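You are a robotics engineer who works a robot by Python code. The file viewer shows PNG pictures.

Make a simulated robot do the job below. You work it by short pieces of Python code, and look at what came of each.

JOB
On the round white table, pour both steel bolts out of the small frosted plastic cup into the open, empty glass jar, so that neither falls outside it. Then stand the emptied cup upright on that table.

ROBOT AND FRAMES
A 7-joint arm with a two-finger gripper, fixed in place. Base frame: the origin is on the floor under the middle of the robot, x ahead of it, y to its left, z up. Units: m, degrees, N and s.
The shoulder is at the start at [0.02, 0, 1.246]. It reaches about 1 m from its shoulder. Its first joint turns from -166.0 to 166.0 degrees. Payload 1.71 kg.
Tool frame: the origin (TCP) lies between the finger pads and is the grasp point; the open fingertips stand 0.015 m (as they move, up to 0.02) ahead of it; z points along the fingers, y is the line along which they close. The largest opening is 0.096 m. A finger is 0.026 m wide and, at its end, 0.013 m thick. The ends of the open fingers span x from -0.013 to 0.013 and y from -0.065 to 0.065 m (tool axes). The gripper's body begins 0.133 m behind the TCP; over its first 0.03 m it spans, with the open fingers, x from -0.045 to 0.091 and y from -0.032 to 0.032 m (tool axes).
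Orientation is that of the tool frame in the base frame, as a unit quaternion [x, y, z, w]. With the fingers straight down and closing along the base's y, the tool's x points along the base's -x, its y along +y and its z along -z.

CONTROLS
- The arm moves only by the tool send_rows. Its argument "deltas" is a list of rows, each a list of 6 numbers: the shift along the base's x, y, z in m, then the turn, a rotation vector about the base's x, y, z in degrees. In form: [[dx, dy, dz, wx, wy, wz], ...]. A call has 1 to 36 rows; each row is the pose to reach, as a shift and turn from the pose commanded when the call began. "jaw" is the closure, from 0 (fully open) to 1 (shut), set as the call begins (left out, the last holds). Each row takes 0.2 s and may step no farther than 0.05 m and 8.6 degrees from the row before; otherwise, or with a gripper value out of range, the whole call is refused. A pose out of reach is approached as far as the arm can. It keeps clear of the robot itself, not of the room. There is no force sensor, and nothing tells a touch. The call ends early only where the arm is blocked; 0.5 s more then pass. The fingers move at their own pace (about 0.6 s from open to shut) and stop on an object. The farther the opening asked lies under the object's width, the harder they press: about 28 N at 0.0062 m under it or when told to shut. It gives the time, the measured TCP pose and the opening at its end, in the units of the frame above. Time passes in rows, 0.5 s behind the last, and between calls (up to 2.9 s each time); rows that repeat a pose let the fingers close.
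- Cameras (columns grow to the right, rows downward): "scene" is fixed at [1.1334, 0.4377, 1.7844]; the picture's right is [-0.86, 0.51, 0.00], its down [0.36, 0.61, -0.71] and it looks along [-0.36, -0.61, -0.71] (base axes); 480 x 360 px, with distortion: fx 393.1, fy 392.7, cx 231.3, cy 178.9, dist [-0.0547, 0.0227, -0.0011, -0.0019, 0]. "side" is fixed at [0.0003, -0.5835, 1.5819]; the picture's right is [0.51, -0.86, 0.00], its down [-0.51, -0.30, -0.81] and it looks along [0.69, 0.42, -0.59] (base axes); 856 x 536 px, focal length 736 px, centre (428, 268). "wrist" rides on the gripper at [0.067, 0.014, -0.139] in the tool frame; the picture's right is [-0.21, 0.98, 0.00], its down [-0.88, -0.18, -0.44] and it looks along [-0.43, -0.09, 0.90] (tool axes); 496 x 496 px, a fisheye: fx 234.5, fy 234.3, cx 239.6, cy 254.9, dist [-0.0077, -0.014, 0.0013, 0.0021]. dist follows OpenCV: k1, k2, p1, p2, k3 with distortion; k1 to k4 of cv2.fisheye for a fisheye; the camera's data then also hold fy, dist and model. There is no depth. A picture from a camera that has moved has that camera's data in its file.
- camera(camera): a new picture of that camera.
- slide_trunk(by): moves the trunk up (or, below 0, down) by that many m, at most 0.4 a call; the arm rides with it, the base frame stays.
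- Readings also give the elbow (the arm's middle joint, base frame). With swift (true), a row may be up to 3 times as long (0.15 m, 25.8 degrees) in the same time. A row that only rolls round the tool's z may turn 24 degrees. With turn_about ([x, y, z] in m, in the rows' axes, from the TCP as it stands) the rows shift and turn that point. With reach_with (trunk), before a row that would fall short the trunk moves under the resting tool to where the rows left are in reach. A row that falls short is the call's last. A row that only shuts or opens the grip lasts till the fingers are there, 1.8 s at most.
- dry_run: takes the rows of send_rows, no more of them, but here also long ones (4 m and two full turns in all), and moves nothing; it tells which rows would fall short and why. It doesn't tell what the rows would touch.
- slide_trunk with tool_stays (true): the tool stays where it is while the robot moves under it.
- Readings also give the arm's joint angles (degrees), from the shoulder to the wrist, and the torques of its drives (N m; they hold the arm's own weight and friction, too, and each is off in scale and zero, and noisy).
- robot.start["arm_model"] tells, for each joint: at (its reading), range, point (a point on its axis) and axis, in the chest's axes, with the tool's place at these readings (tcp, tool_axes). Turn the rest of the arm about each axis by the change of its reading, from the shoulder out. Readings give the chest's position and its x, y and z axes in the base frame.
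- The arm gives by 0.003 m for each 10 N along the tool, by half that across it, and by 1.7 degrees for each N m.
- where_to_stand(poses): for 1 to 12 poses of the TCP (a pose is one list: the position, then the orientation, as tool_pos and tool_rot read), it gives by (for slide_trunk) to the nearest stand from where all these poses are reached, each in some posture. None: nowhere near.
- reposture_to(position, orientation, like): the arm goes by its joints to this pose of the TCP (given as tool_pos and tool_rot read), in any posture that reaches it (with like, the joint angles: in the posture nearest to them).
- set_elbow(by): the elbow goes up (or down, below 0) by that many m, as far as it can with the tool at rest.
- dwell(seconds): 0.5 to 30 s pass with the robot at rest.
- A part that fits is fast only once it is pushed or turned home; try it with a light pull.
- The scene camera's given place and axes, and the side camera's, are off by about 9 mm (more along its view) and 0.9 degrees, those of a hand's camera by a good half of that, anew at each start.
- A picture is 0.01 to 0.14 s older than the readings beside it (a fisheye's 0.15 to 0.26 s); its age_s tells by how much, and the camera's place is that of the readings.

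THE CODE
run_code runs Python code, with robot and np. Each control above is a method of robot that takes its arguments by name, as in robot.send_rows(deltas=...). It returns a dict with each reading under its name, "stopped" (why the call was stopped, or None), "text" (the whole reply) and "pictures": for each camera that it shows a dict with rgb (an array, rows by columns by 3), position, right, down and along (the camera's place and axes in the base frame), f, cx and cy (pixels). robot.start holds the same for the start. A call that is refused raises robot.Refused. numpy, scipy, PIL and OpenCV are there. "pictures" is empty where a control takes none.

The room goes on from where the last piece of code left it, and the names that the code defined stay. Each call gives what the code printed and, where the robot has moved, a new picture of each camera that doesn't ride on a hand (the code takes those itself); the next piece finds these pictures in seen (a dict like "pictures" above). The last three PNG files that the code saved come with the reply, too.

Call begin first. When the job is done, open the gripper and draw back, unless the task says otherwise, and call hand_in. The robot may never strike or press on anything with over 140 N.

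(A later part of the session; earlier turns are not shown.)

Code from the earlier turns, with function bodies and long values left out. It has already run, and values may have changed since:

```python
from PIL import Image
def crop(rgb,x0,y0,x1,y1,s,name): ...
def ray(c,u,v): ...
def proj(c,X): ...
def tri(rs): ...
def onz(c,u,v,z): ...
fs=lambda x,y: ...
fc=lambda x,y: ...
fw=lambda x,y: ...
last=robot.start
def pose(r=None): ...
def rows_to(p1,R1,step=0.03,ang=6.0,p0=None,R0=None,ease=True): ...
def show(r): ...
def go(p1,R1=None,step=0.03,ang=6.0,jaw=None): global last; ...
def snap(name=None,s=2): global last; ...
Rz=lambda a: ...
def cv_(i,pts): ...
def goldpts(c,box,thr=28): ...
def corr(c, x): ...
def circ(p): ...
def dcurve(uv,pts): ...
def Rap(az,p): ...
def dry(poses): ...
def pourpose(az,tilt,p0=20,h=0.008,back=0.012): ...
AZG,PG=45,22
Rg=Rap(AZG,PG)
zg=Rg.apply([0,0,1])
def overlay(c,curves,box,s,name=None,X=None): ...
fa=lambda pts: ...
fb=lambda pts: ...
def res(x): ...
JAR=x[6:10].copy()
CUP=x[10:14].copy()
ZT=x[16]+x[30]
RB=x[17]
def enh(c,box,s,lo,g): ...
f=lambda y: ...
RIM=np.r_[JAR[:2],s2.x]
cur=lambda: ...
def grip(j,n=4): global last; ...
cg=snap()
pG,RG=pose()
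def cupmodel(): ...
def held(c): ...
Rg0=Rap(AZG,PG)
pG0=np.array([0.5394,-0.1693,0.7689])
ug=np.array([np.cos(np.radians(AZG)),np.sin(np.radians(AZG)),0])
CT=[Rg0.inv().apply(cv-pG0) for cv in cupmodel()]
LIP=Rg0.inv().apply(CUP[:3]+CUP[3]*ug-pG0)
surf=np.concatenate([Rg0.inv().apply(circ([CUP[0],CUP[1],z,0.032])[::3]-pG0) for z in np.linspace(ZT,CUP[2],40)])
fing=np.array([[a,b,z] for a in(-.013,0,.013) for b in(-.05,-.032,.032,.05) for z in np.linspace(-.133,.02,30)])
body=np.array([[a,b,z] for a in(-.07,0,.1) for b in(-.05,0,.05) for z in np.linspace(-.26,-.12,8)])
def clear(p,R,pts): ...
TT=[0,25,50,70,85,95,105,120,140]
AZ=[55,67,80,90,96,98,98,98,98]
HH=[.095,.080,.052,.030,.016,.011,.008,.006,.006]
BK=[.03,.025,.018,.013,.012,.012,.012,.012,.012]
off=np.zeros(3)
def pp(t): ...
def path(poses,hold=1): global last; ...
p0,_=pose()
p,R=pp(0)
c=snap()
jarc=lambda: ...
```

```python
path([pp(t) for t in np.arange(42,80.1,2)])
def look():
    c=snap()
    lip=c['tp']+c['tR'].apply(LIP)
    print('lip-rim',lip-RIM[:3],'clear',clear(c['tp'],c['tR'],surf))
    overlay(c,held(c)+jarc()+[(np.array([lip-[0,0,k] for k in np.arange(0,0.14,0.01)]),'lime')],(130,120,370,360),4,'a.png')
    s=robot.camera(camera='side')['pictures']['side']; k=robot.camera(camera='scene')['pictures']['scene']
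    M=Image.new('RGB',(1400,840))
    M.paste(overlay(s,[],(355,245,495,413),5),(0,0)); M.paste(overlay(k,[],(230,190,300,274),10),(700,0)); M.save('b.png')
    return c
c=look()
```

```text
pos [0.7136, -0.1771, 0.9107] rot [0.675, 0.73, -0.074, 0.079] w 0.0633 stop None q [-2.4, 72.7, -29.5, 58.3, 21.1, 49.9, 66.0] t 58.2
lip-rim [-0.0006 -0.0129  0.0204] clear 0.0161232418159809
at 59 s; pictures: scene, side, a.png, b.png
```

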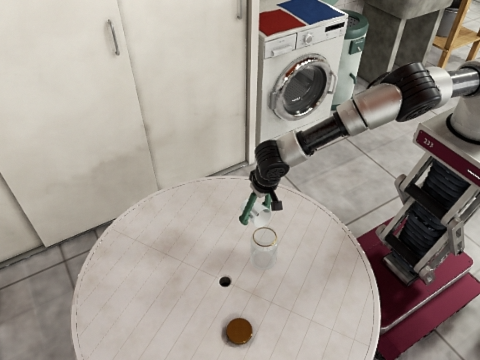

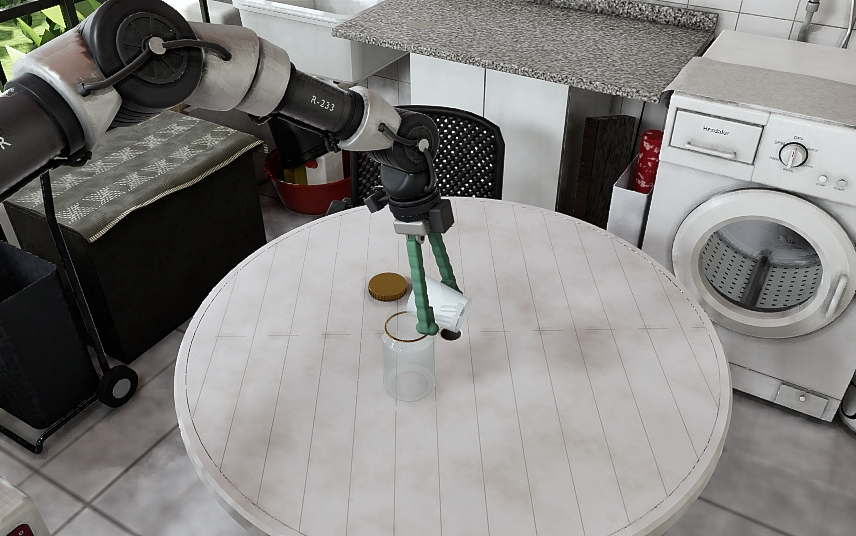

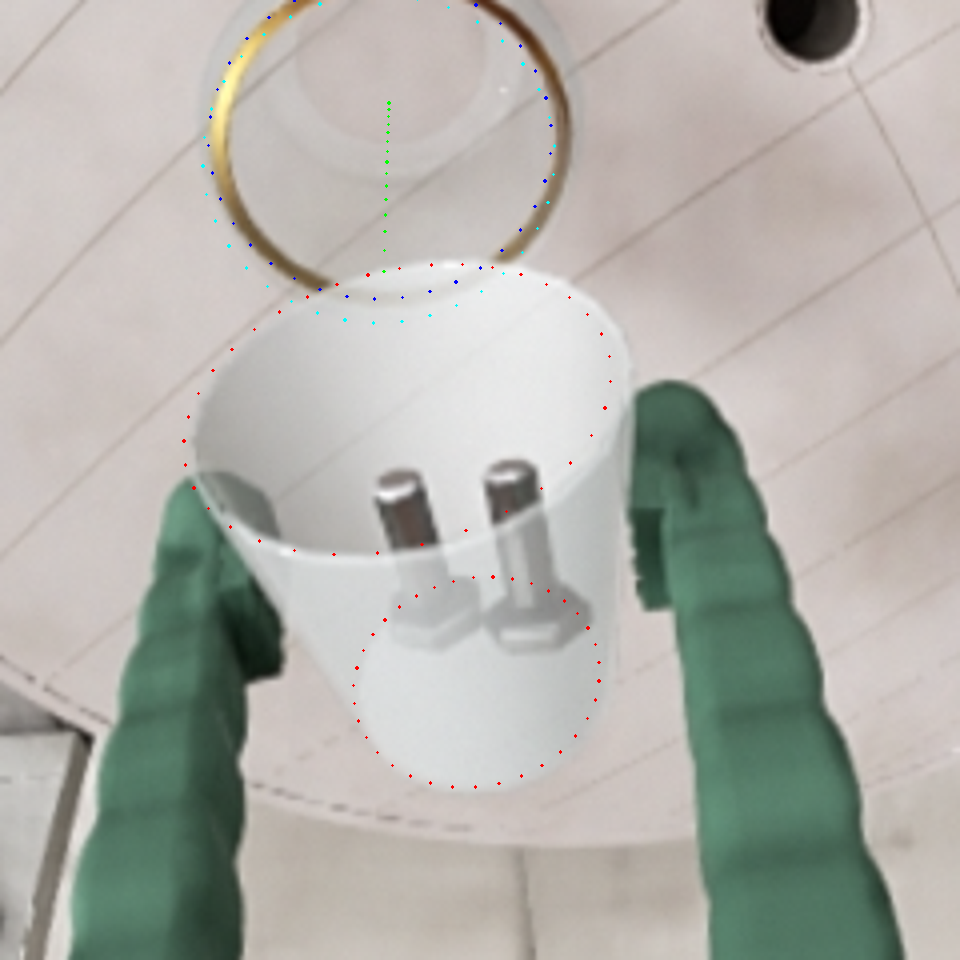

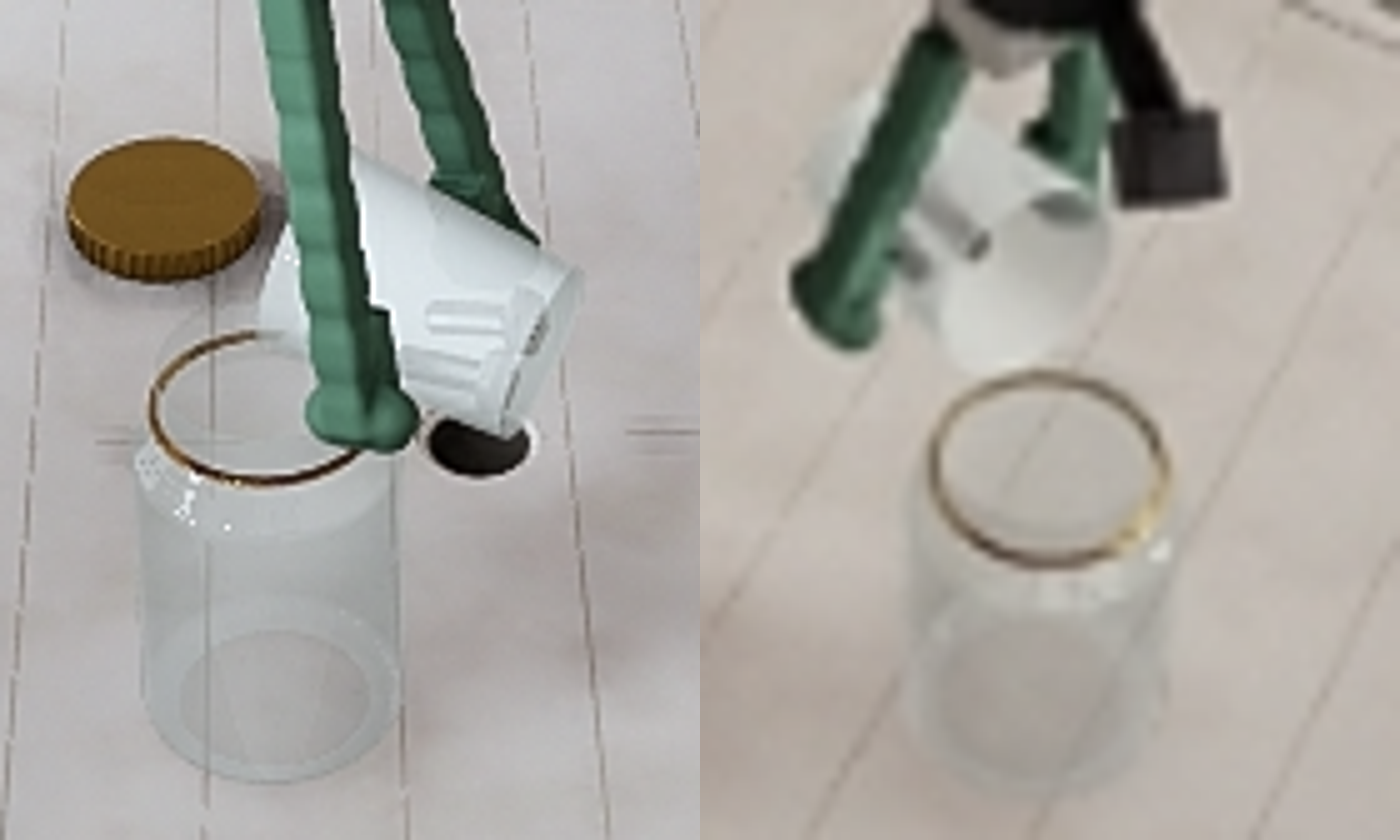

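```python
path([pp(t) for t in np.arange(81,98.1,1)])
def look():
    c=snap()
    lip=c['tp']+c['tR'].apply(LIP)
    print('lip-rim',lip-RIM[:3],'clear',clear(c['tp'],c['tR'],surf))
    overlay(c,held(c)+jarc()+[(np.array([lip-[0,0,k] for k in np.arange(0,0.14,0.01)]),'lime')],(120,50,370,340),4,'a.png')
    s=robot.camera(camera='side')['pictures']['side']; k=robot.camera(camera='scene')['pictures']['scene']
    M=Image.new('RGB',(1400,840))
    M.paste(overlay(s,[],(355,245,495,413),5),(0,0)); M.paste(overlay(k,[],(230,190,300,274),10),(700,0)); M.save('b.png')
    return c
c=look()
```

```text
pos [0.7176, -0.167, 0.9113] rot [0.637, 0.726, -0.168, 0.196] w 0.0633 stop None q [-15.2, 76.3, -40.8, 64.2, 14.2, 41.4, 77.0] t 63.4
lip-rim [ 0.0027 -0.0111  0.01  ] clear 0.011748488601675055
at 64 s; pictures: scene, side, a.png, b.png
```

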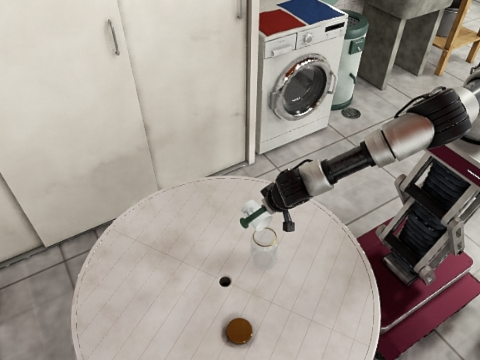

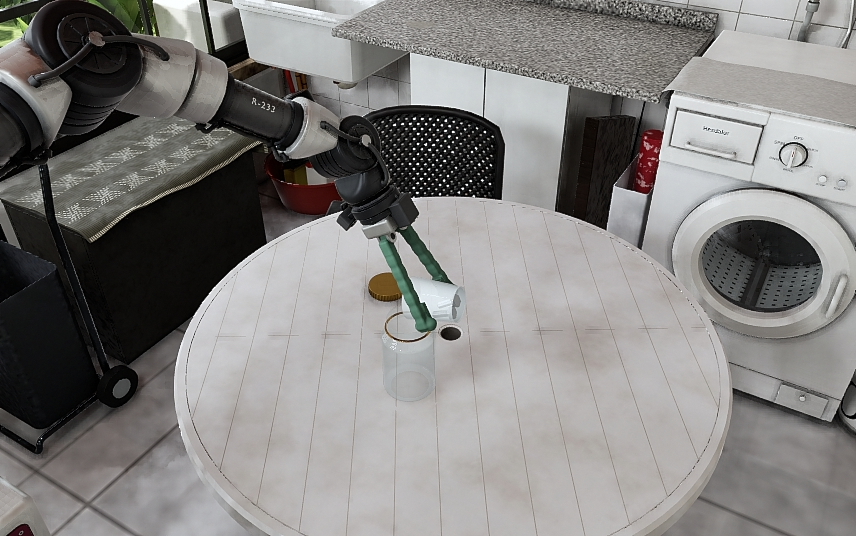

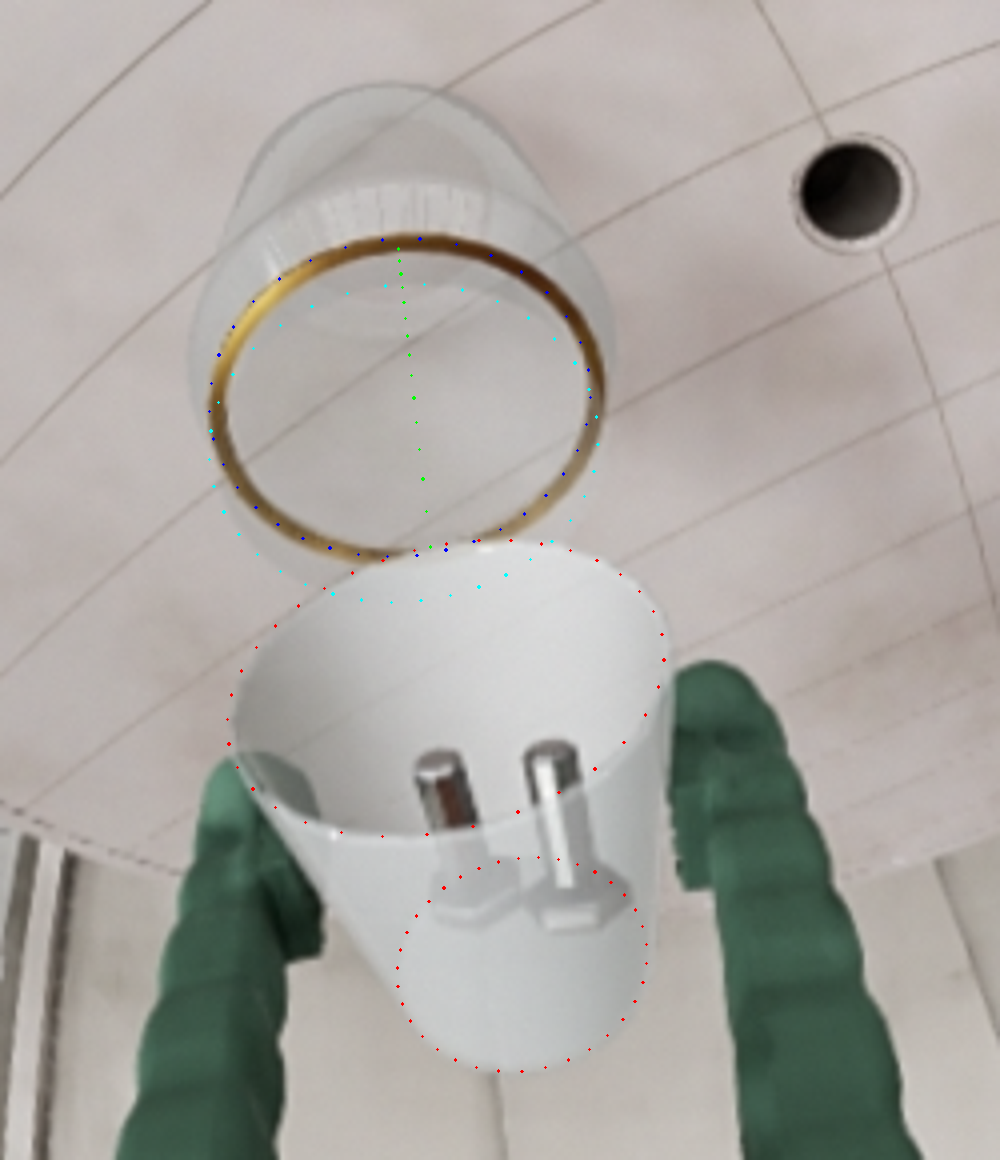

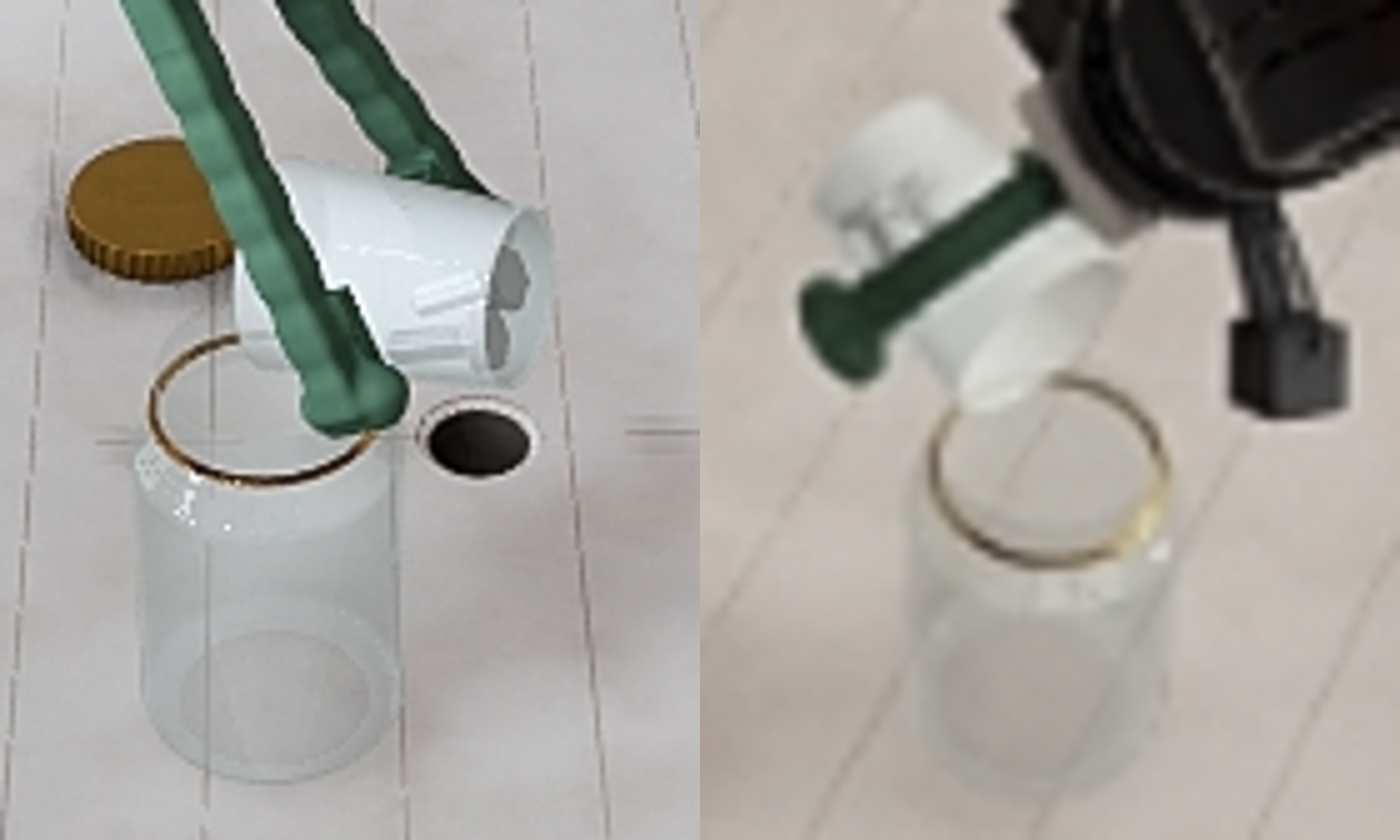

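```python
off=np.array([0,-0.001,-0.003])
path([pp(t) for t in np.linspace(98,116,32)],hold=3)
c=look()
```

```text
pos [0.7141, -0.1575, 0.914] rot [0.599, 0.691, -0.267, 0.305] w 0.0633 stop None q [-26.5, 85.3, -53.4, 64.8, 8.6, 41.8, 91.5] t 71.0
lip-rim [ 0.0002 -0.0135  0.0045] clear 0.01072265307918689
at 72 s; pictures: scene, side, a.png, b.png
```

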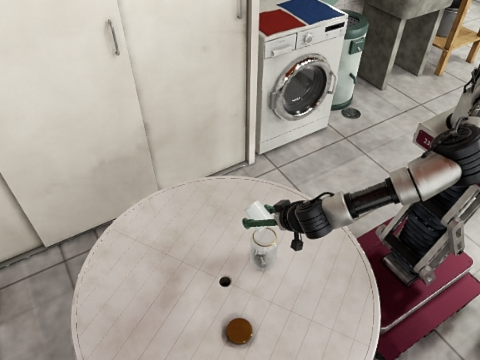

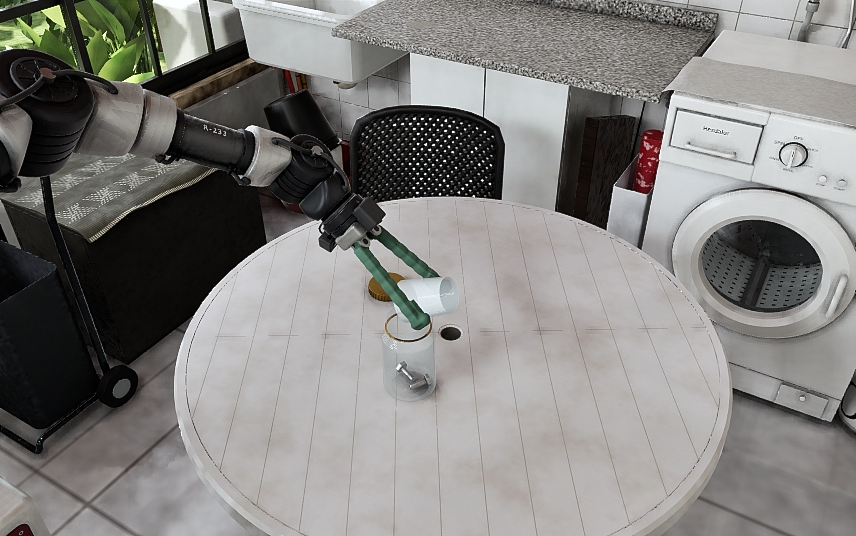

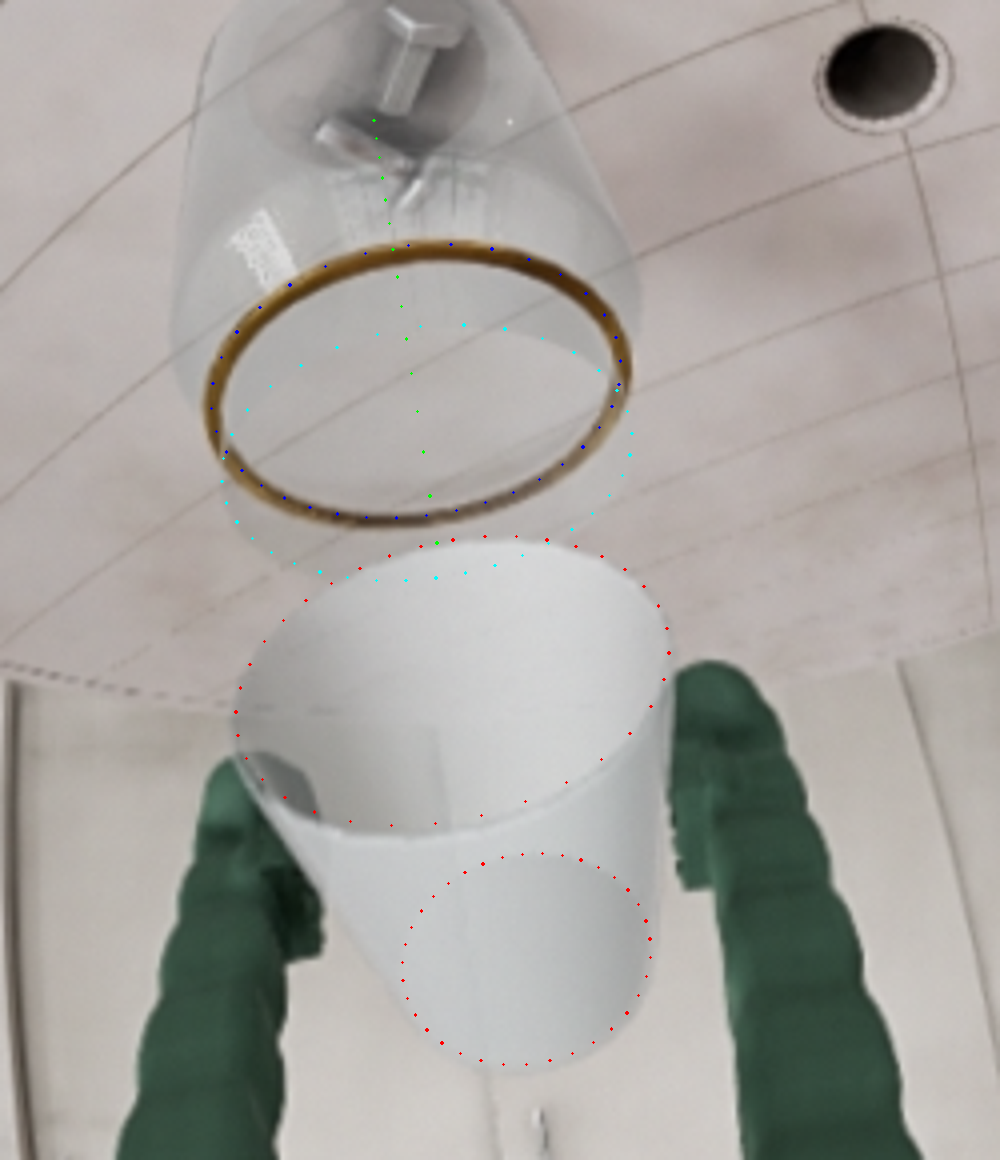

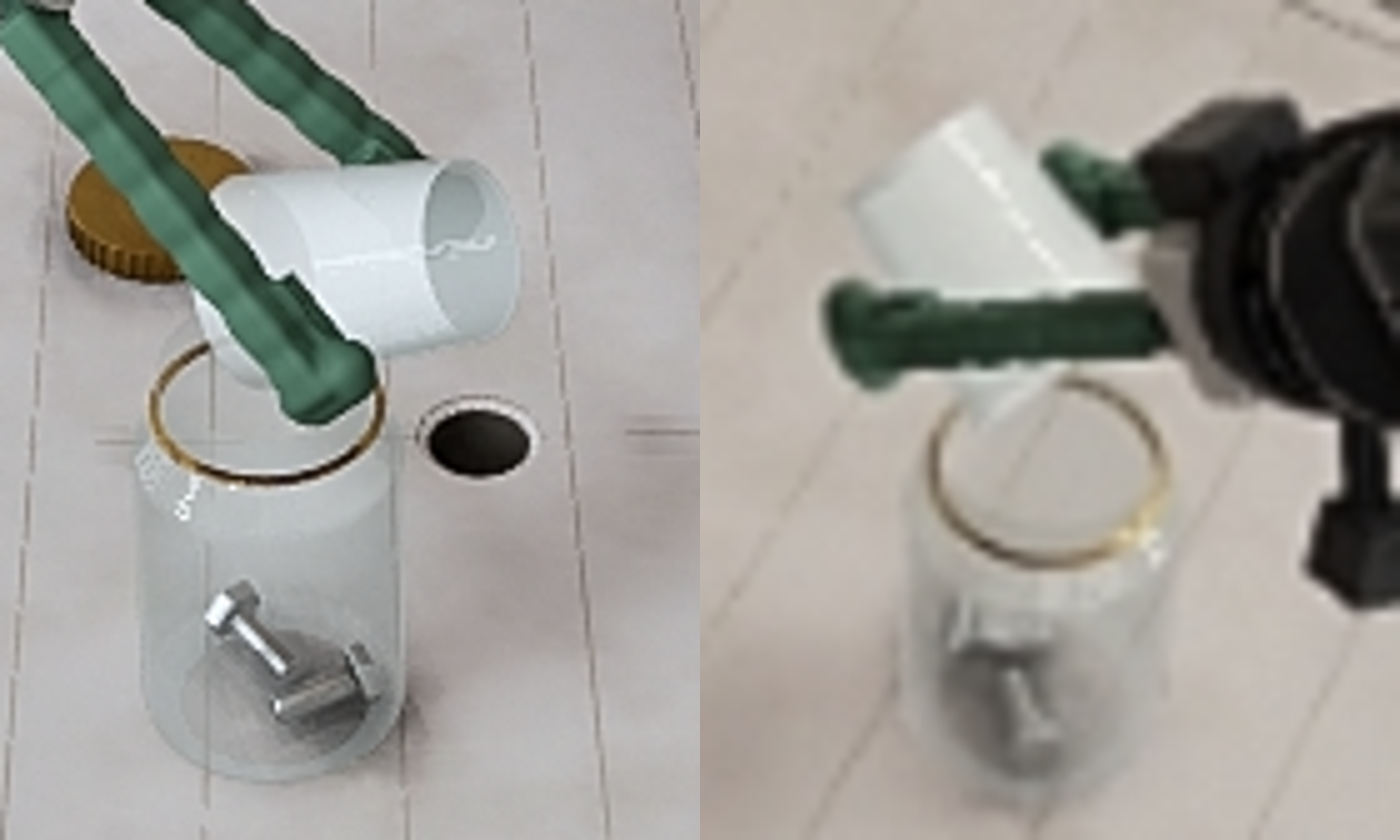

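```python
p,R=pose(); go(p+[0,0,0.02],R,step=0.007)
off=np.array([0,0,0.02])
path([pp(t) for t in np.linspace(112,0,30)])
go(np.r_[pG0[:2],0.94],Rg0,step=0.02,ang=3)
go(pG0+[0,0,0.02],Rg0,step=0.018)
c=snap()
overlay(c,held(c)+jarc(),(130,40,370,340),4,'a.png')
print(c['tp'],(c['tR']*Rg0.inv()).as_rotvec(degrees=True))
```

```text
pos [0.7149, -0.1575, 0.9329] rot [0.599, 0.691, -0.266, 0.304] w 0.0633 stop None q [-27.0, 83.2, -53.6, 66.4, 8.2, 42.0, 90.4] t 72.4
pos [0.6776, -0.1716, 0.9477] rot [0.738, 0.38, 0.496, -0.257] w 0.0633 stop None q [41.5, 76.3, 9.8, 69.9, 68.5, 66.7, 37.4] t 79.0
pos [0.5383, -0.1698, 0.9418] rot [0.767, 0.319, 0.515, -0.211] w 0.0633 stop None q [55.2, 67.8, 12.3, 104.4, 79.2, 58.2, 9.8] t 80.9
pos [0.542, -0.1676, 0.787] rot [0.765, 0.32, 0.516, -0.214] w 0.0633 stop None q [53.5, 89.3, 11.0, 85.2, 77.6, 58.7, 7.3] t 83.0
[ 0.541  -0.1691  0.7874] [ 0.2295 -0.1801  0.2204]
at 84 s; pictures: scene, side, a.png
```

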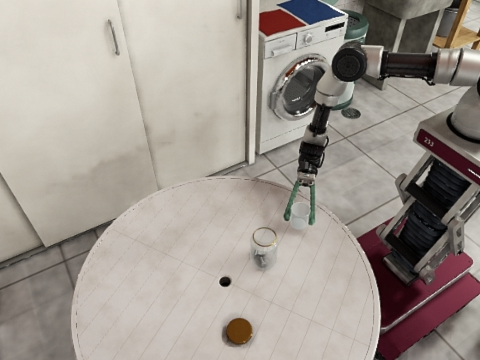

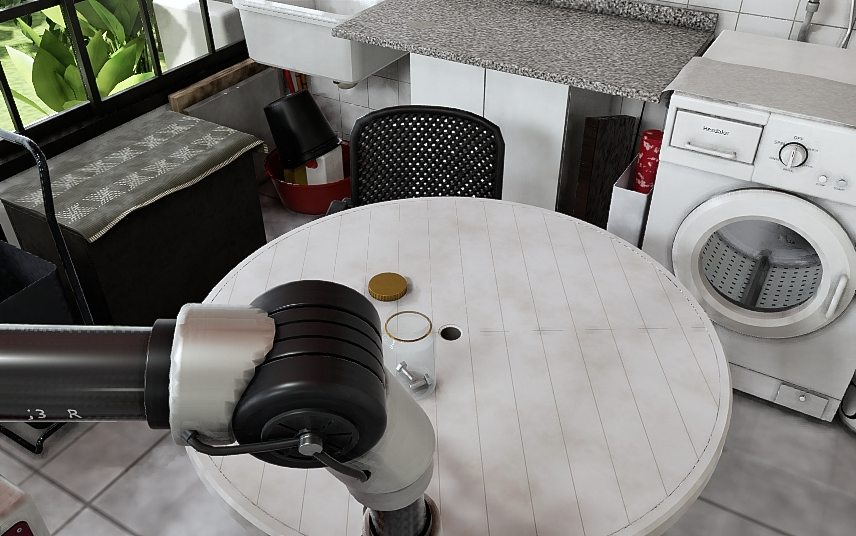

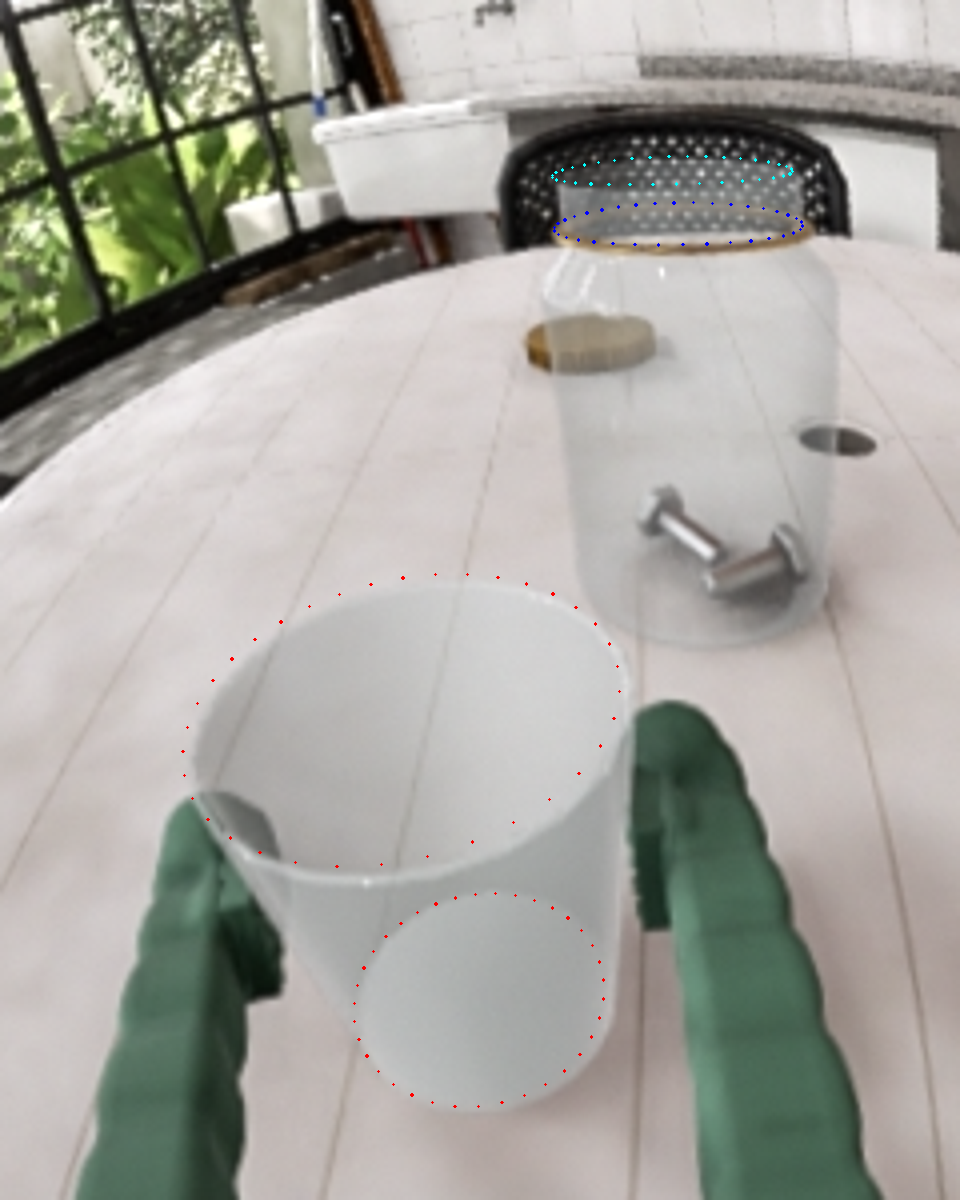

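```python
go(pG0+[0,0,0.004],Rg0,step=0.004)
last=robot.dwell(seconds=0.5); print(last['joint torques'],last['tool_pos'])
go(pG0+[0,0,-0.0007],Rg0,step=0.0015)
c=snap(); print(last['joint torques'],last['tool_pos'])
overlay(c,held(c),(130,160,370,340),4,'a.png')
```

```text
pos [0.5379, -0.1705, 0.7728] rot [0.766, 0.319, 0.516, -0.214] w 0.0633 stop None q [53.5, 91.4, 10.7, 83.2, 77.2, 59.0, 7.3] t 84.6
[0.77, -27.1, 2.01, -1.75, 0.22, 1.44, -0.04] [0.5379, -0.1705, 0.7731]
pos [0.5394, -0.1676, 0.7677] rot [0.768, 0.315, 0.516, -0.212] w 0.0633 stop None q [53.5, 91.9, 11.0, 83.0, 77.8, 58.5, 7.0] t 86.3
[0.63, -26.91, 2.1, -1.58, 0.2, 1.32, -0.08] [0.5393, -0.1676, 0.7677]
at 87 s; pictures: scene, side, a.png
```

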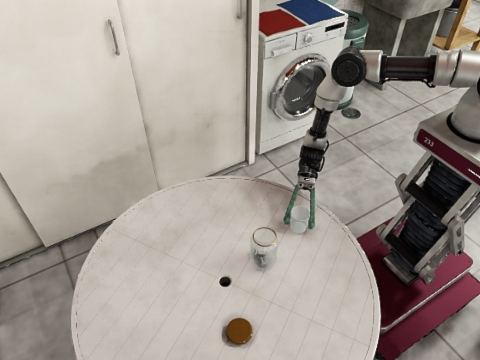

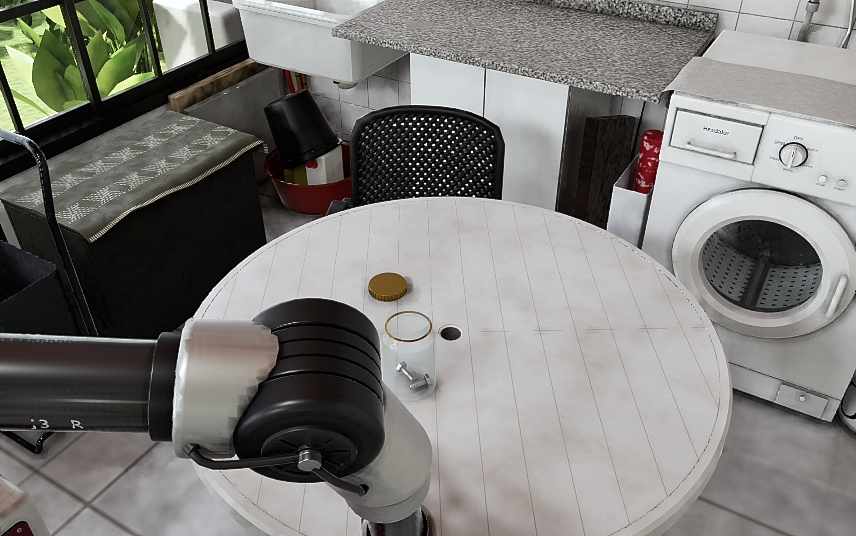

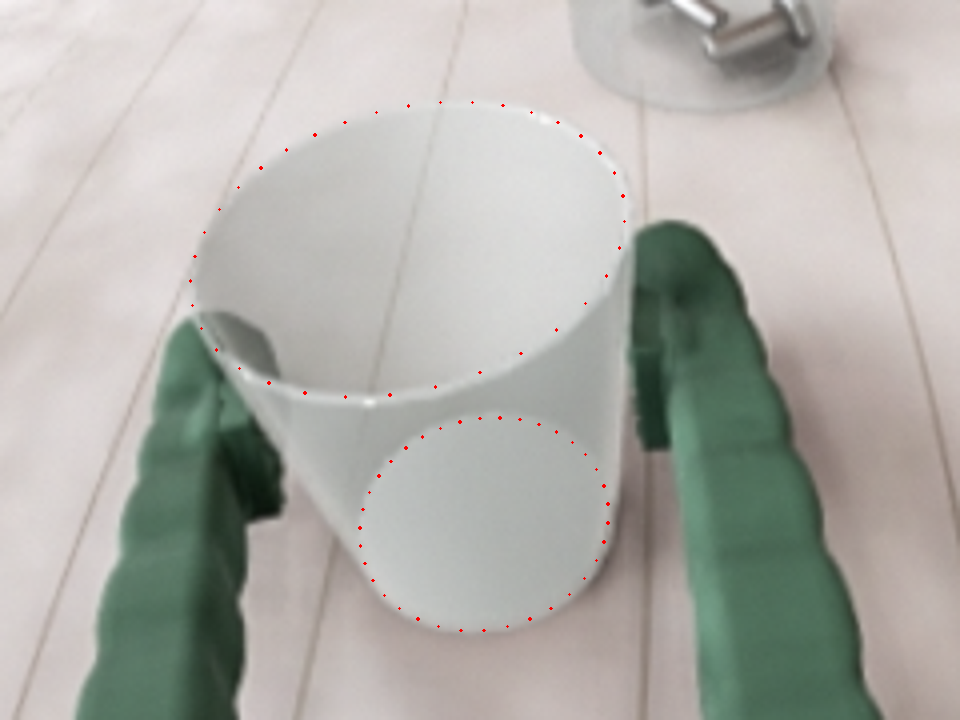

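```python
p,R=pose(); go(p+[0,0,-0.0007],R)
grip(0.28,4); grip(0.0,4)
c=snap(); overlay(c,cur(),(130,160,370,340),4,'a.png')
p,R=pose(); go(p-0.08*zg,R,step=0.012)
p,R=pose(); go(p+[-0.01,-0.03,0.12],R,step=0.02)
c=snap(); overlay(c,[],(190,110,370,340),5,'b.png')
```

```text
pos [0.5392, -0.1673, 0.7676] rot [0.768, 0.316, 0.516, -0.21] w 0.0633 stop None q [53.5, 91.9, 11.1, 83.1, 77.9, 58.4, 6.7] t 87.5
pos [0.5396, -0.1677, 0.7674] rot [0.767, 0.313, 0.517, -0.216] w 0.0691 stop None q [53.4, 92.3, 11.0, 82.5, 77.5, 58.9, 7.7] t 88.7
pos [0.5393, -0.1675, 0.7673] rot [0.767, 0.313, 0.516, -0.216] w 0.096 stop None q [53.4, 92.3, 11.0, 82.5, 77.5, 58.9, 7.7] t 89.9
pos [0.4894, -0.2196, 0.7965] rot [0.768, 0.313, 0.516, -0.216] w 0.096 stop None q [58.3, 87.4, 5.9, 86.2, 73.7, 64.6, 8.2] t 92.3
pos [0.4778, -0.2497, 0.9189] rot [0.768, 0.313, 0.516, -0.216] w 0.096 stop None q [60.7, 71.0, 5.0, 97.5, 70.8, 67.5, 13.2] t 94.4
at 95 s; pictures: scene, side, a.png, b.png
```

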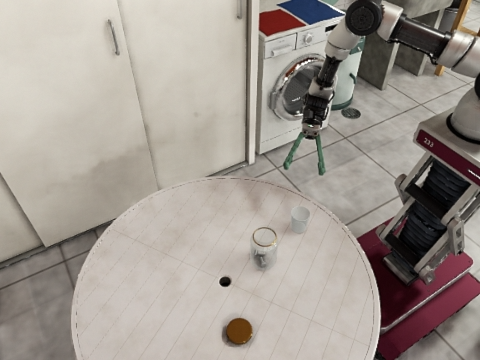

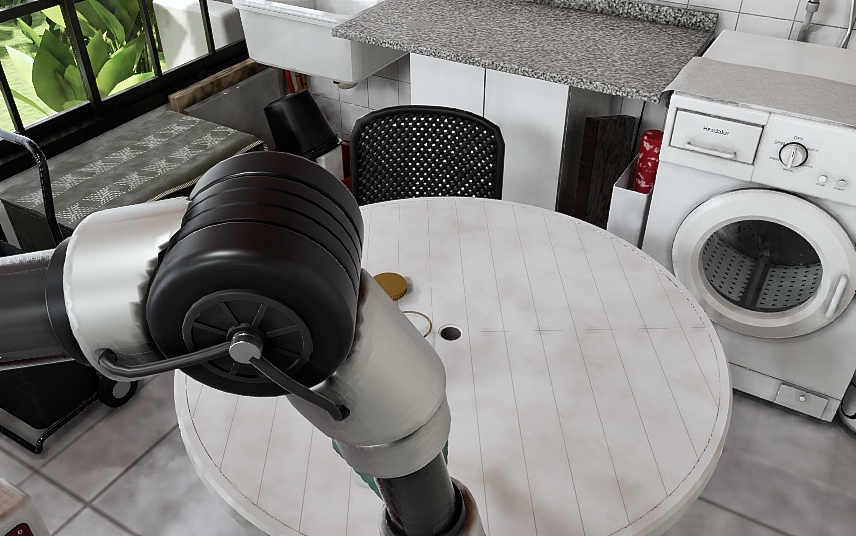

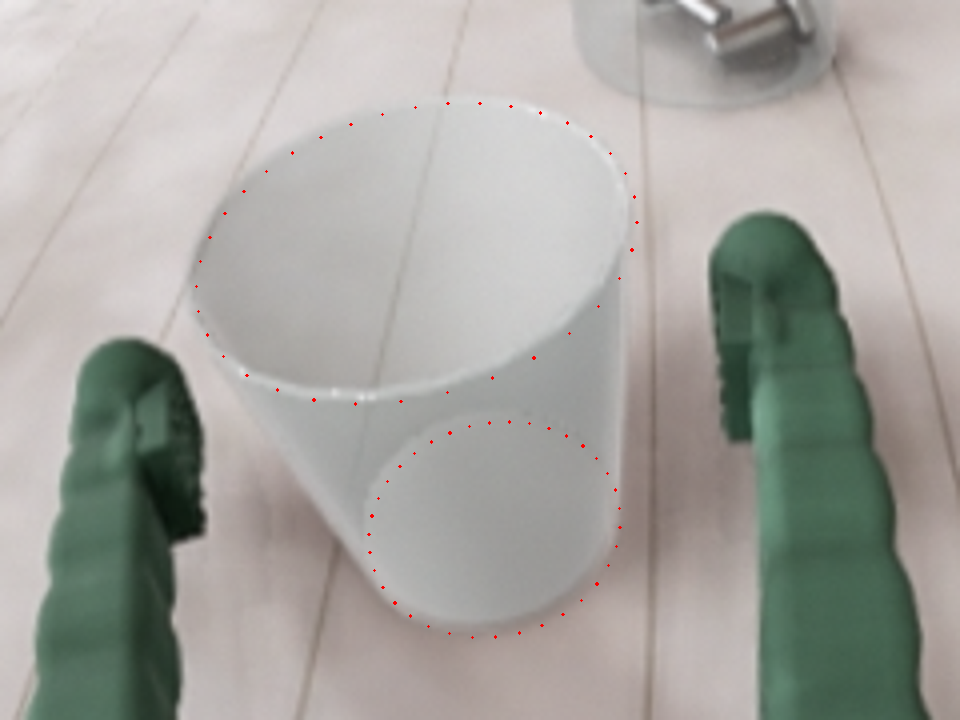

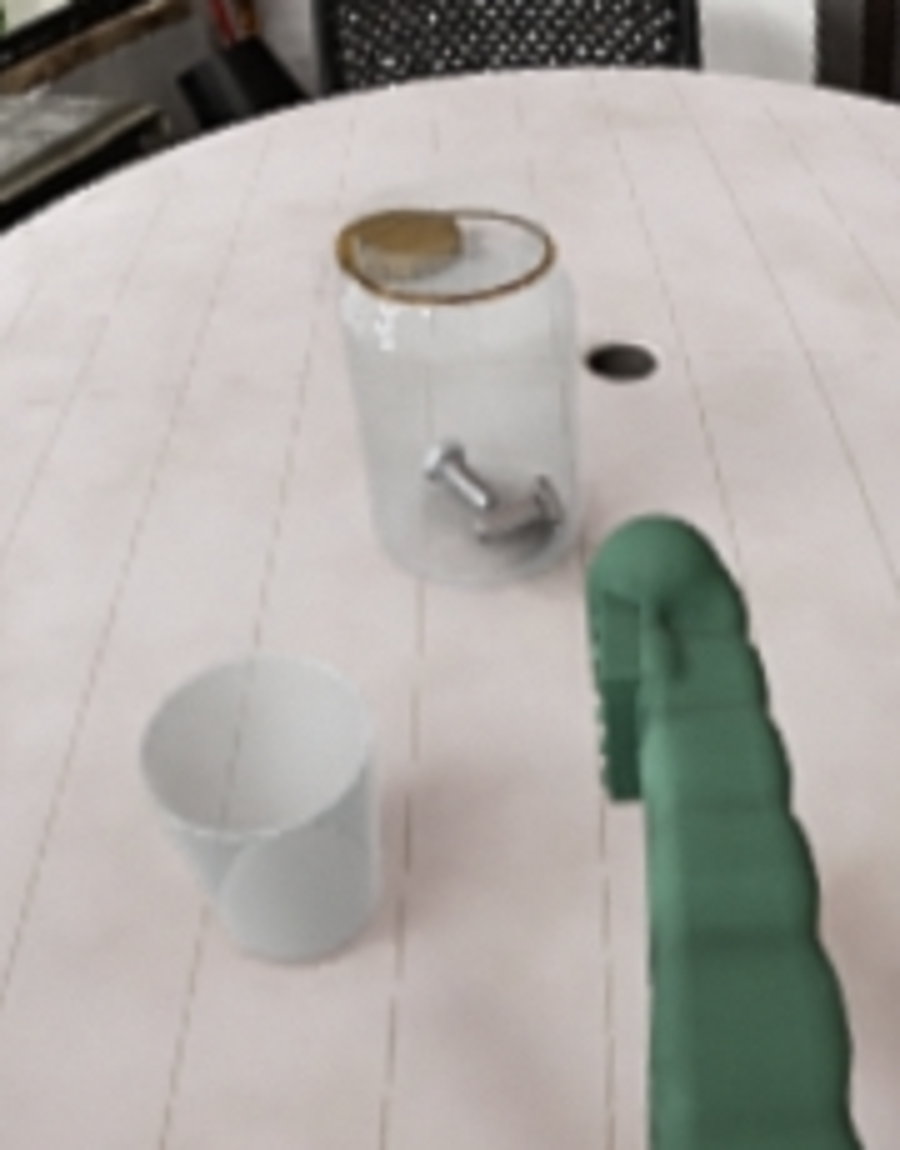

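Request:
hand_in()

```text
Handed in.
```

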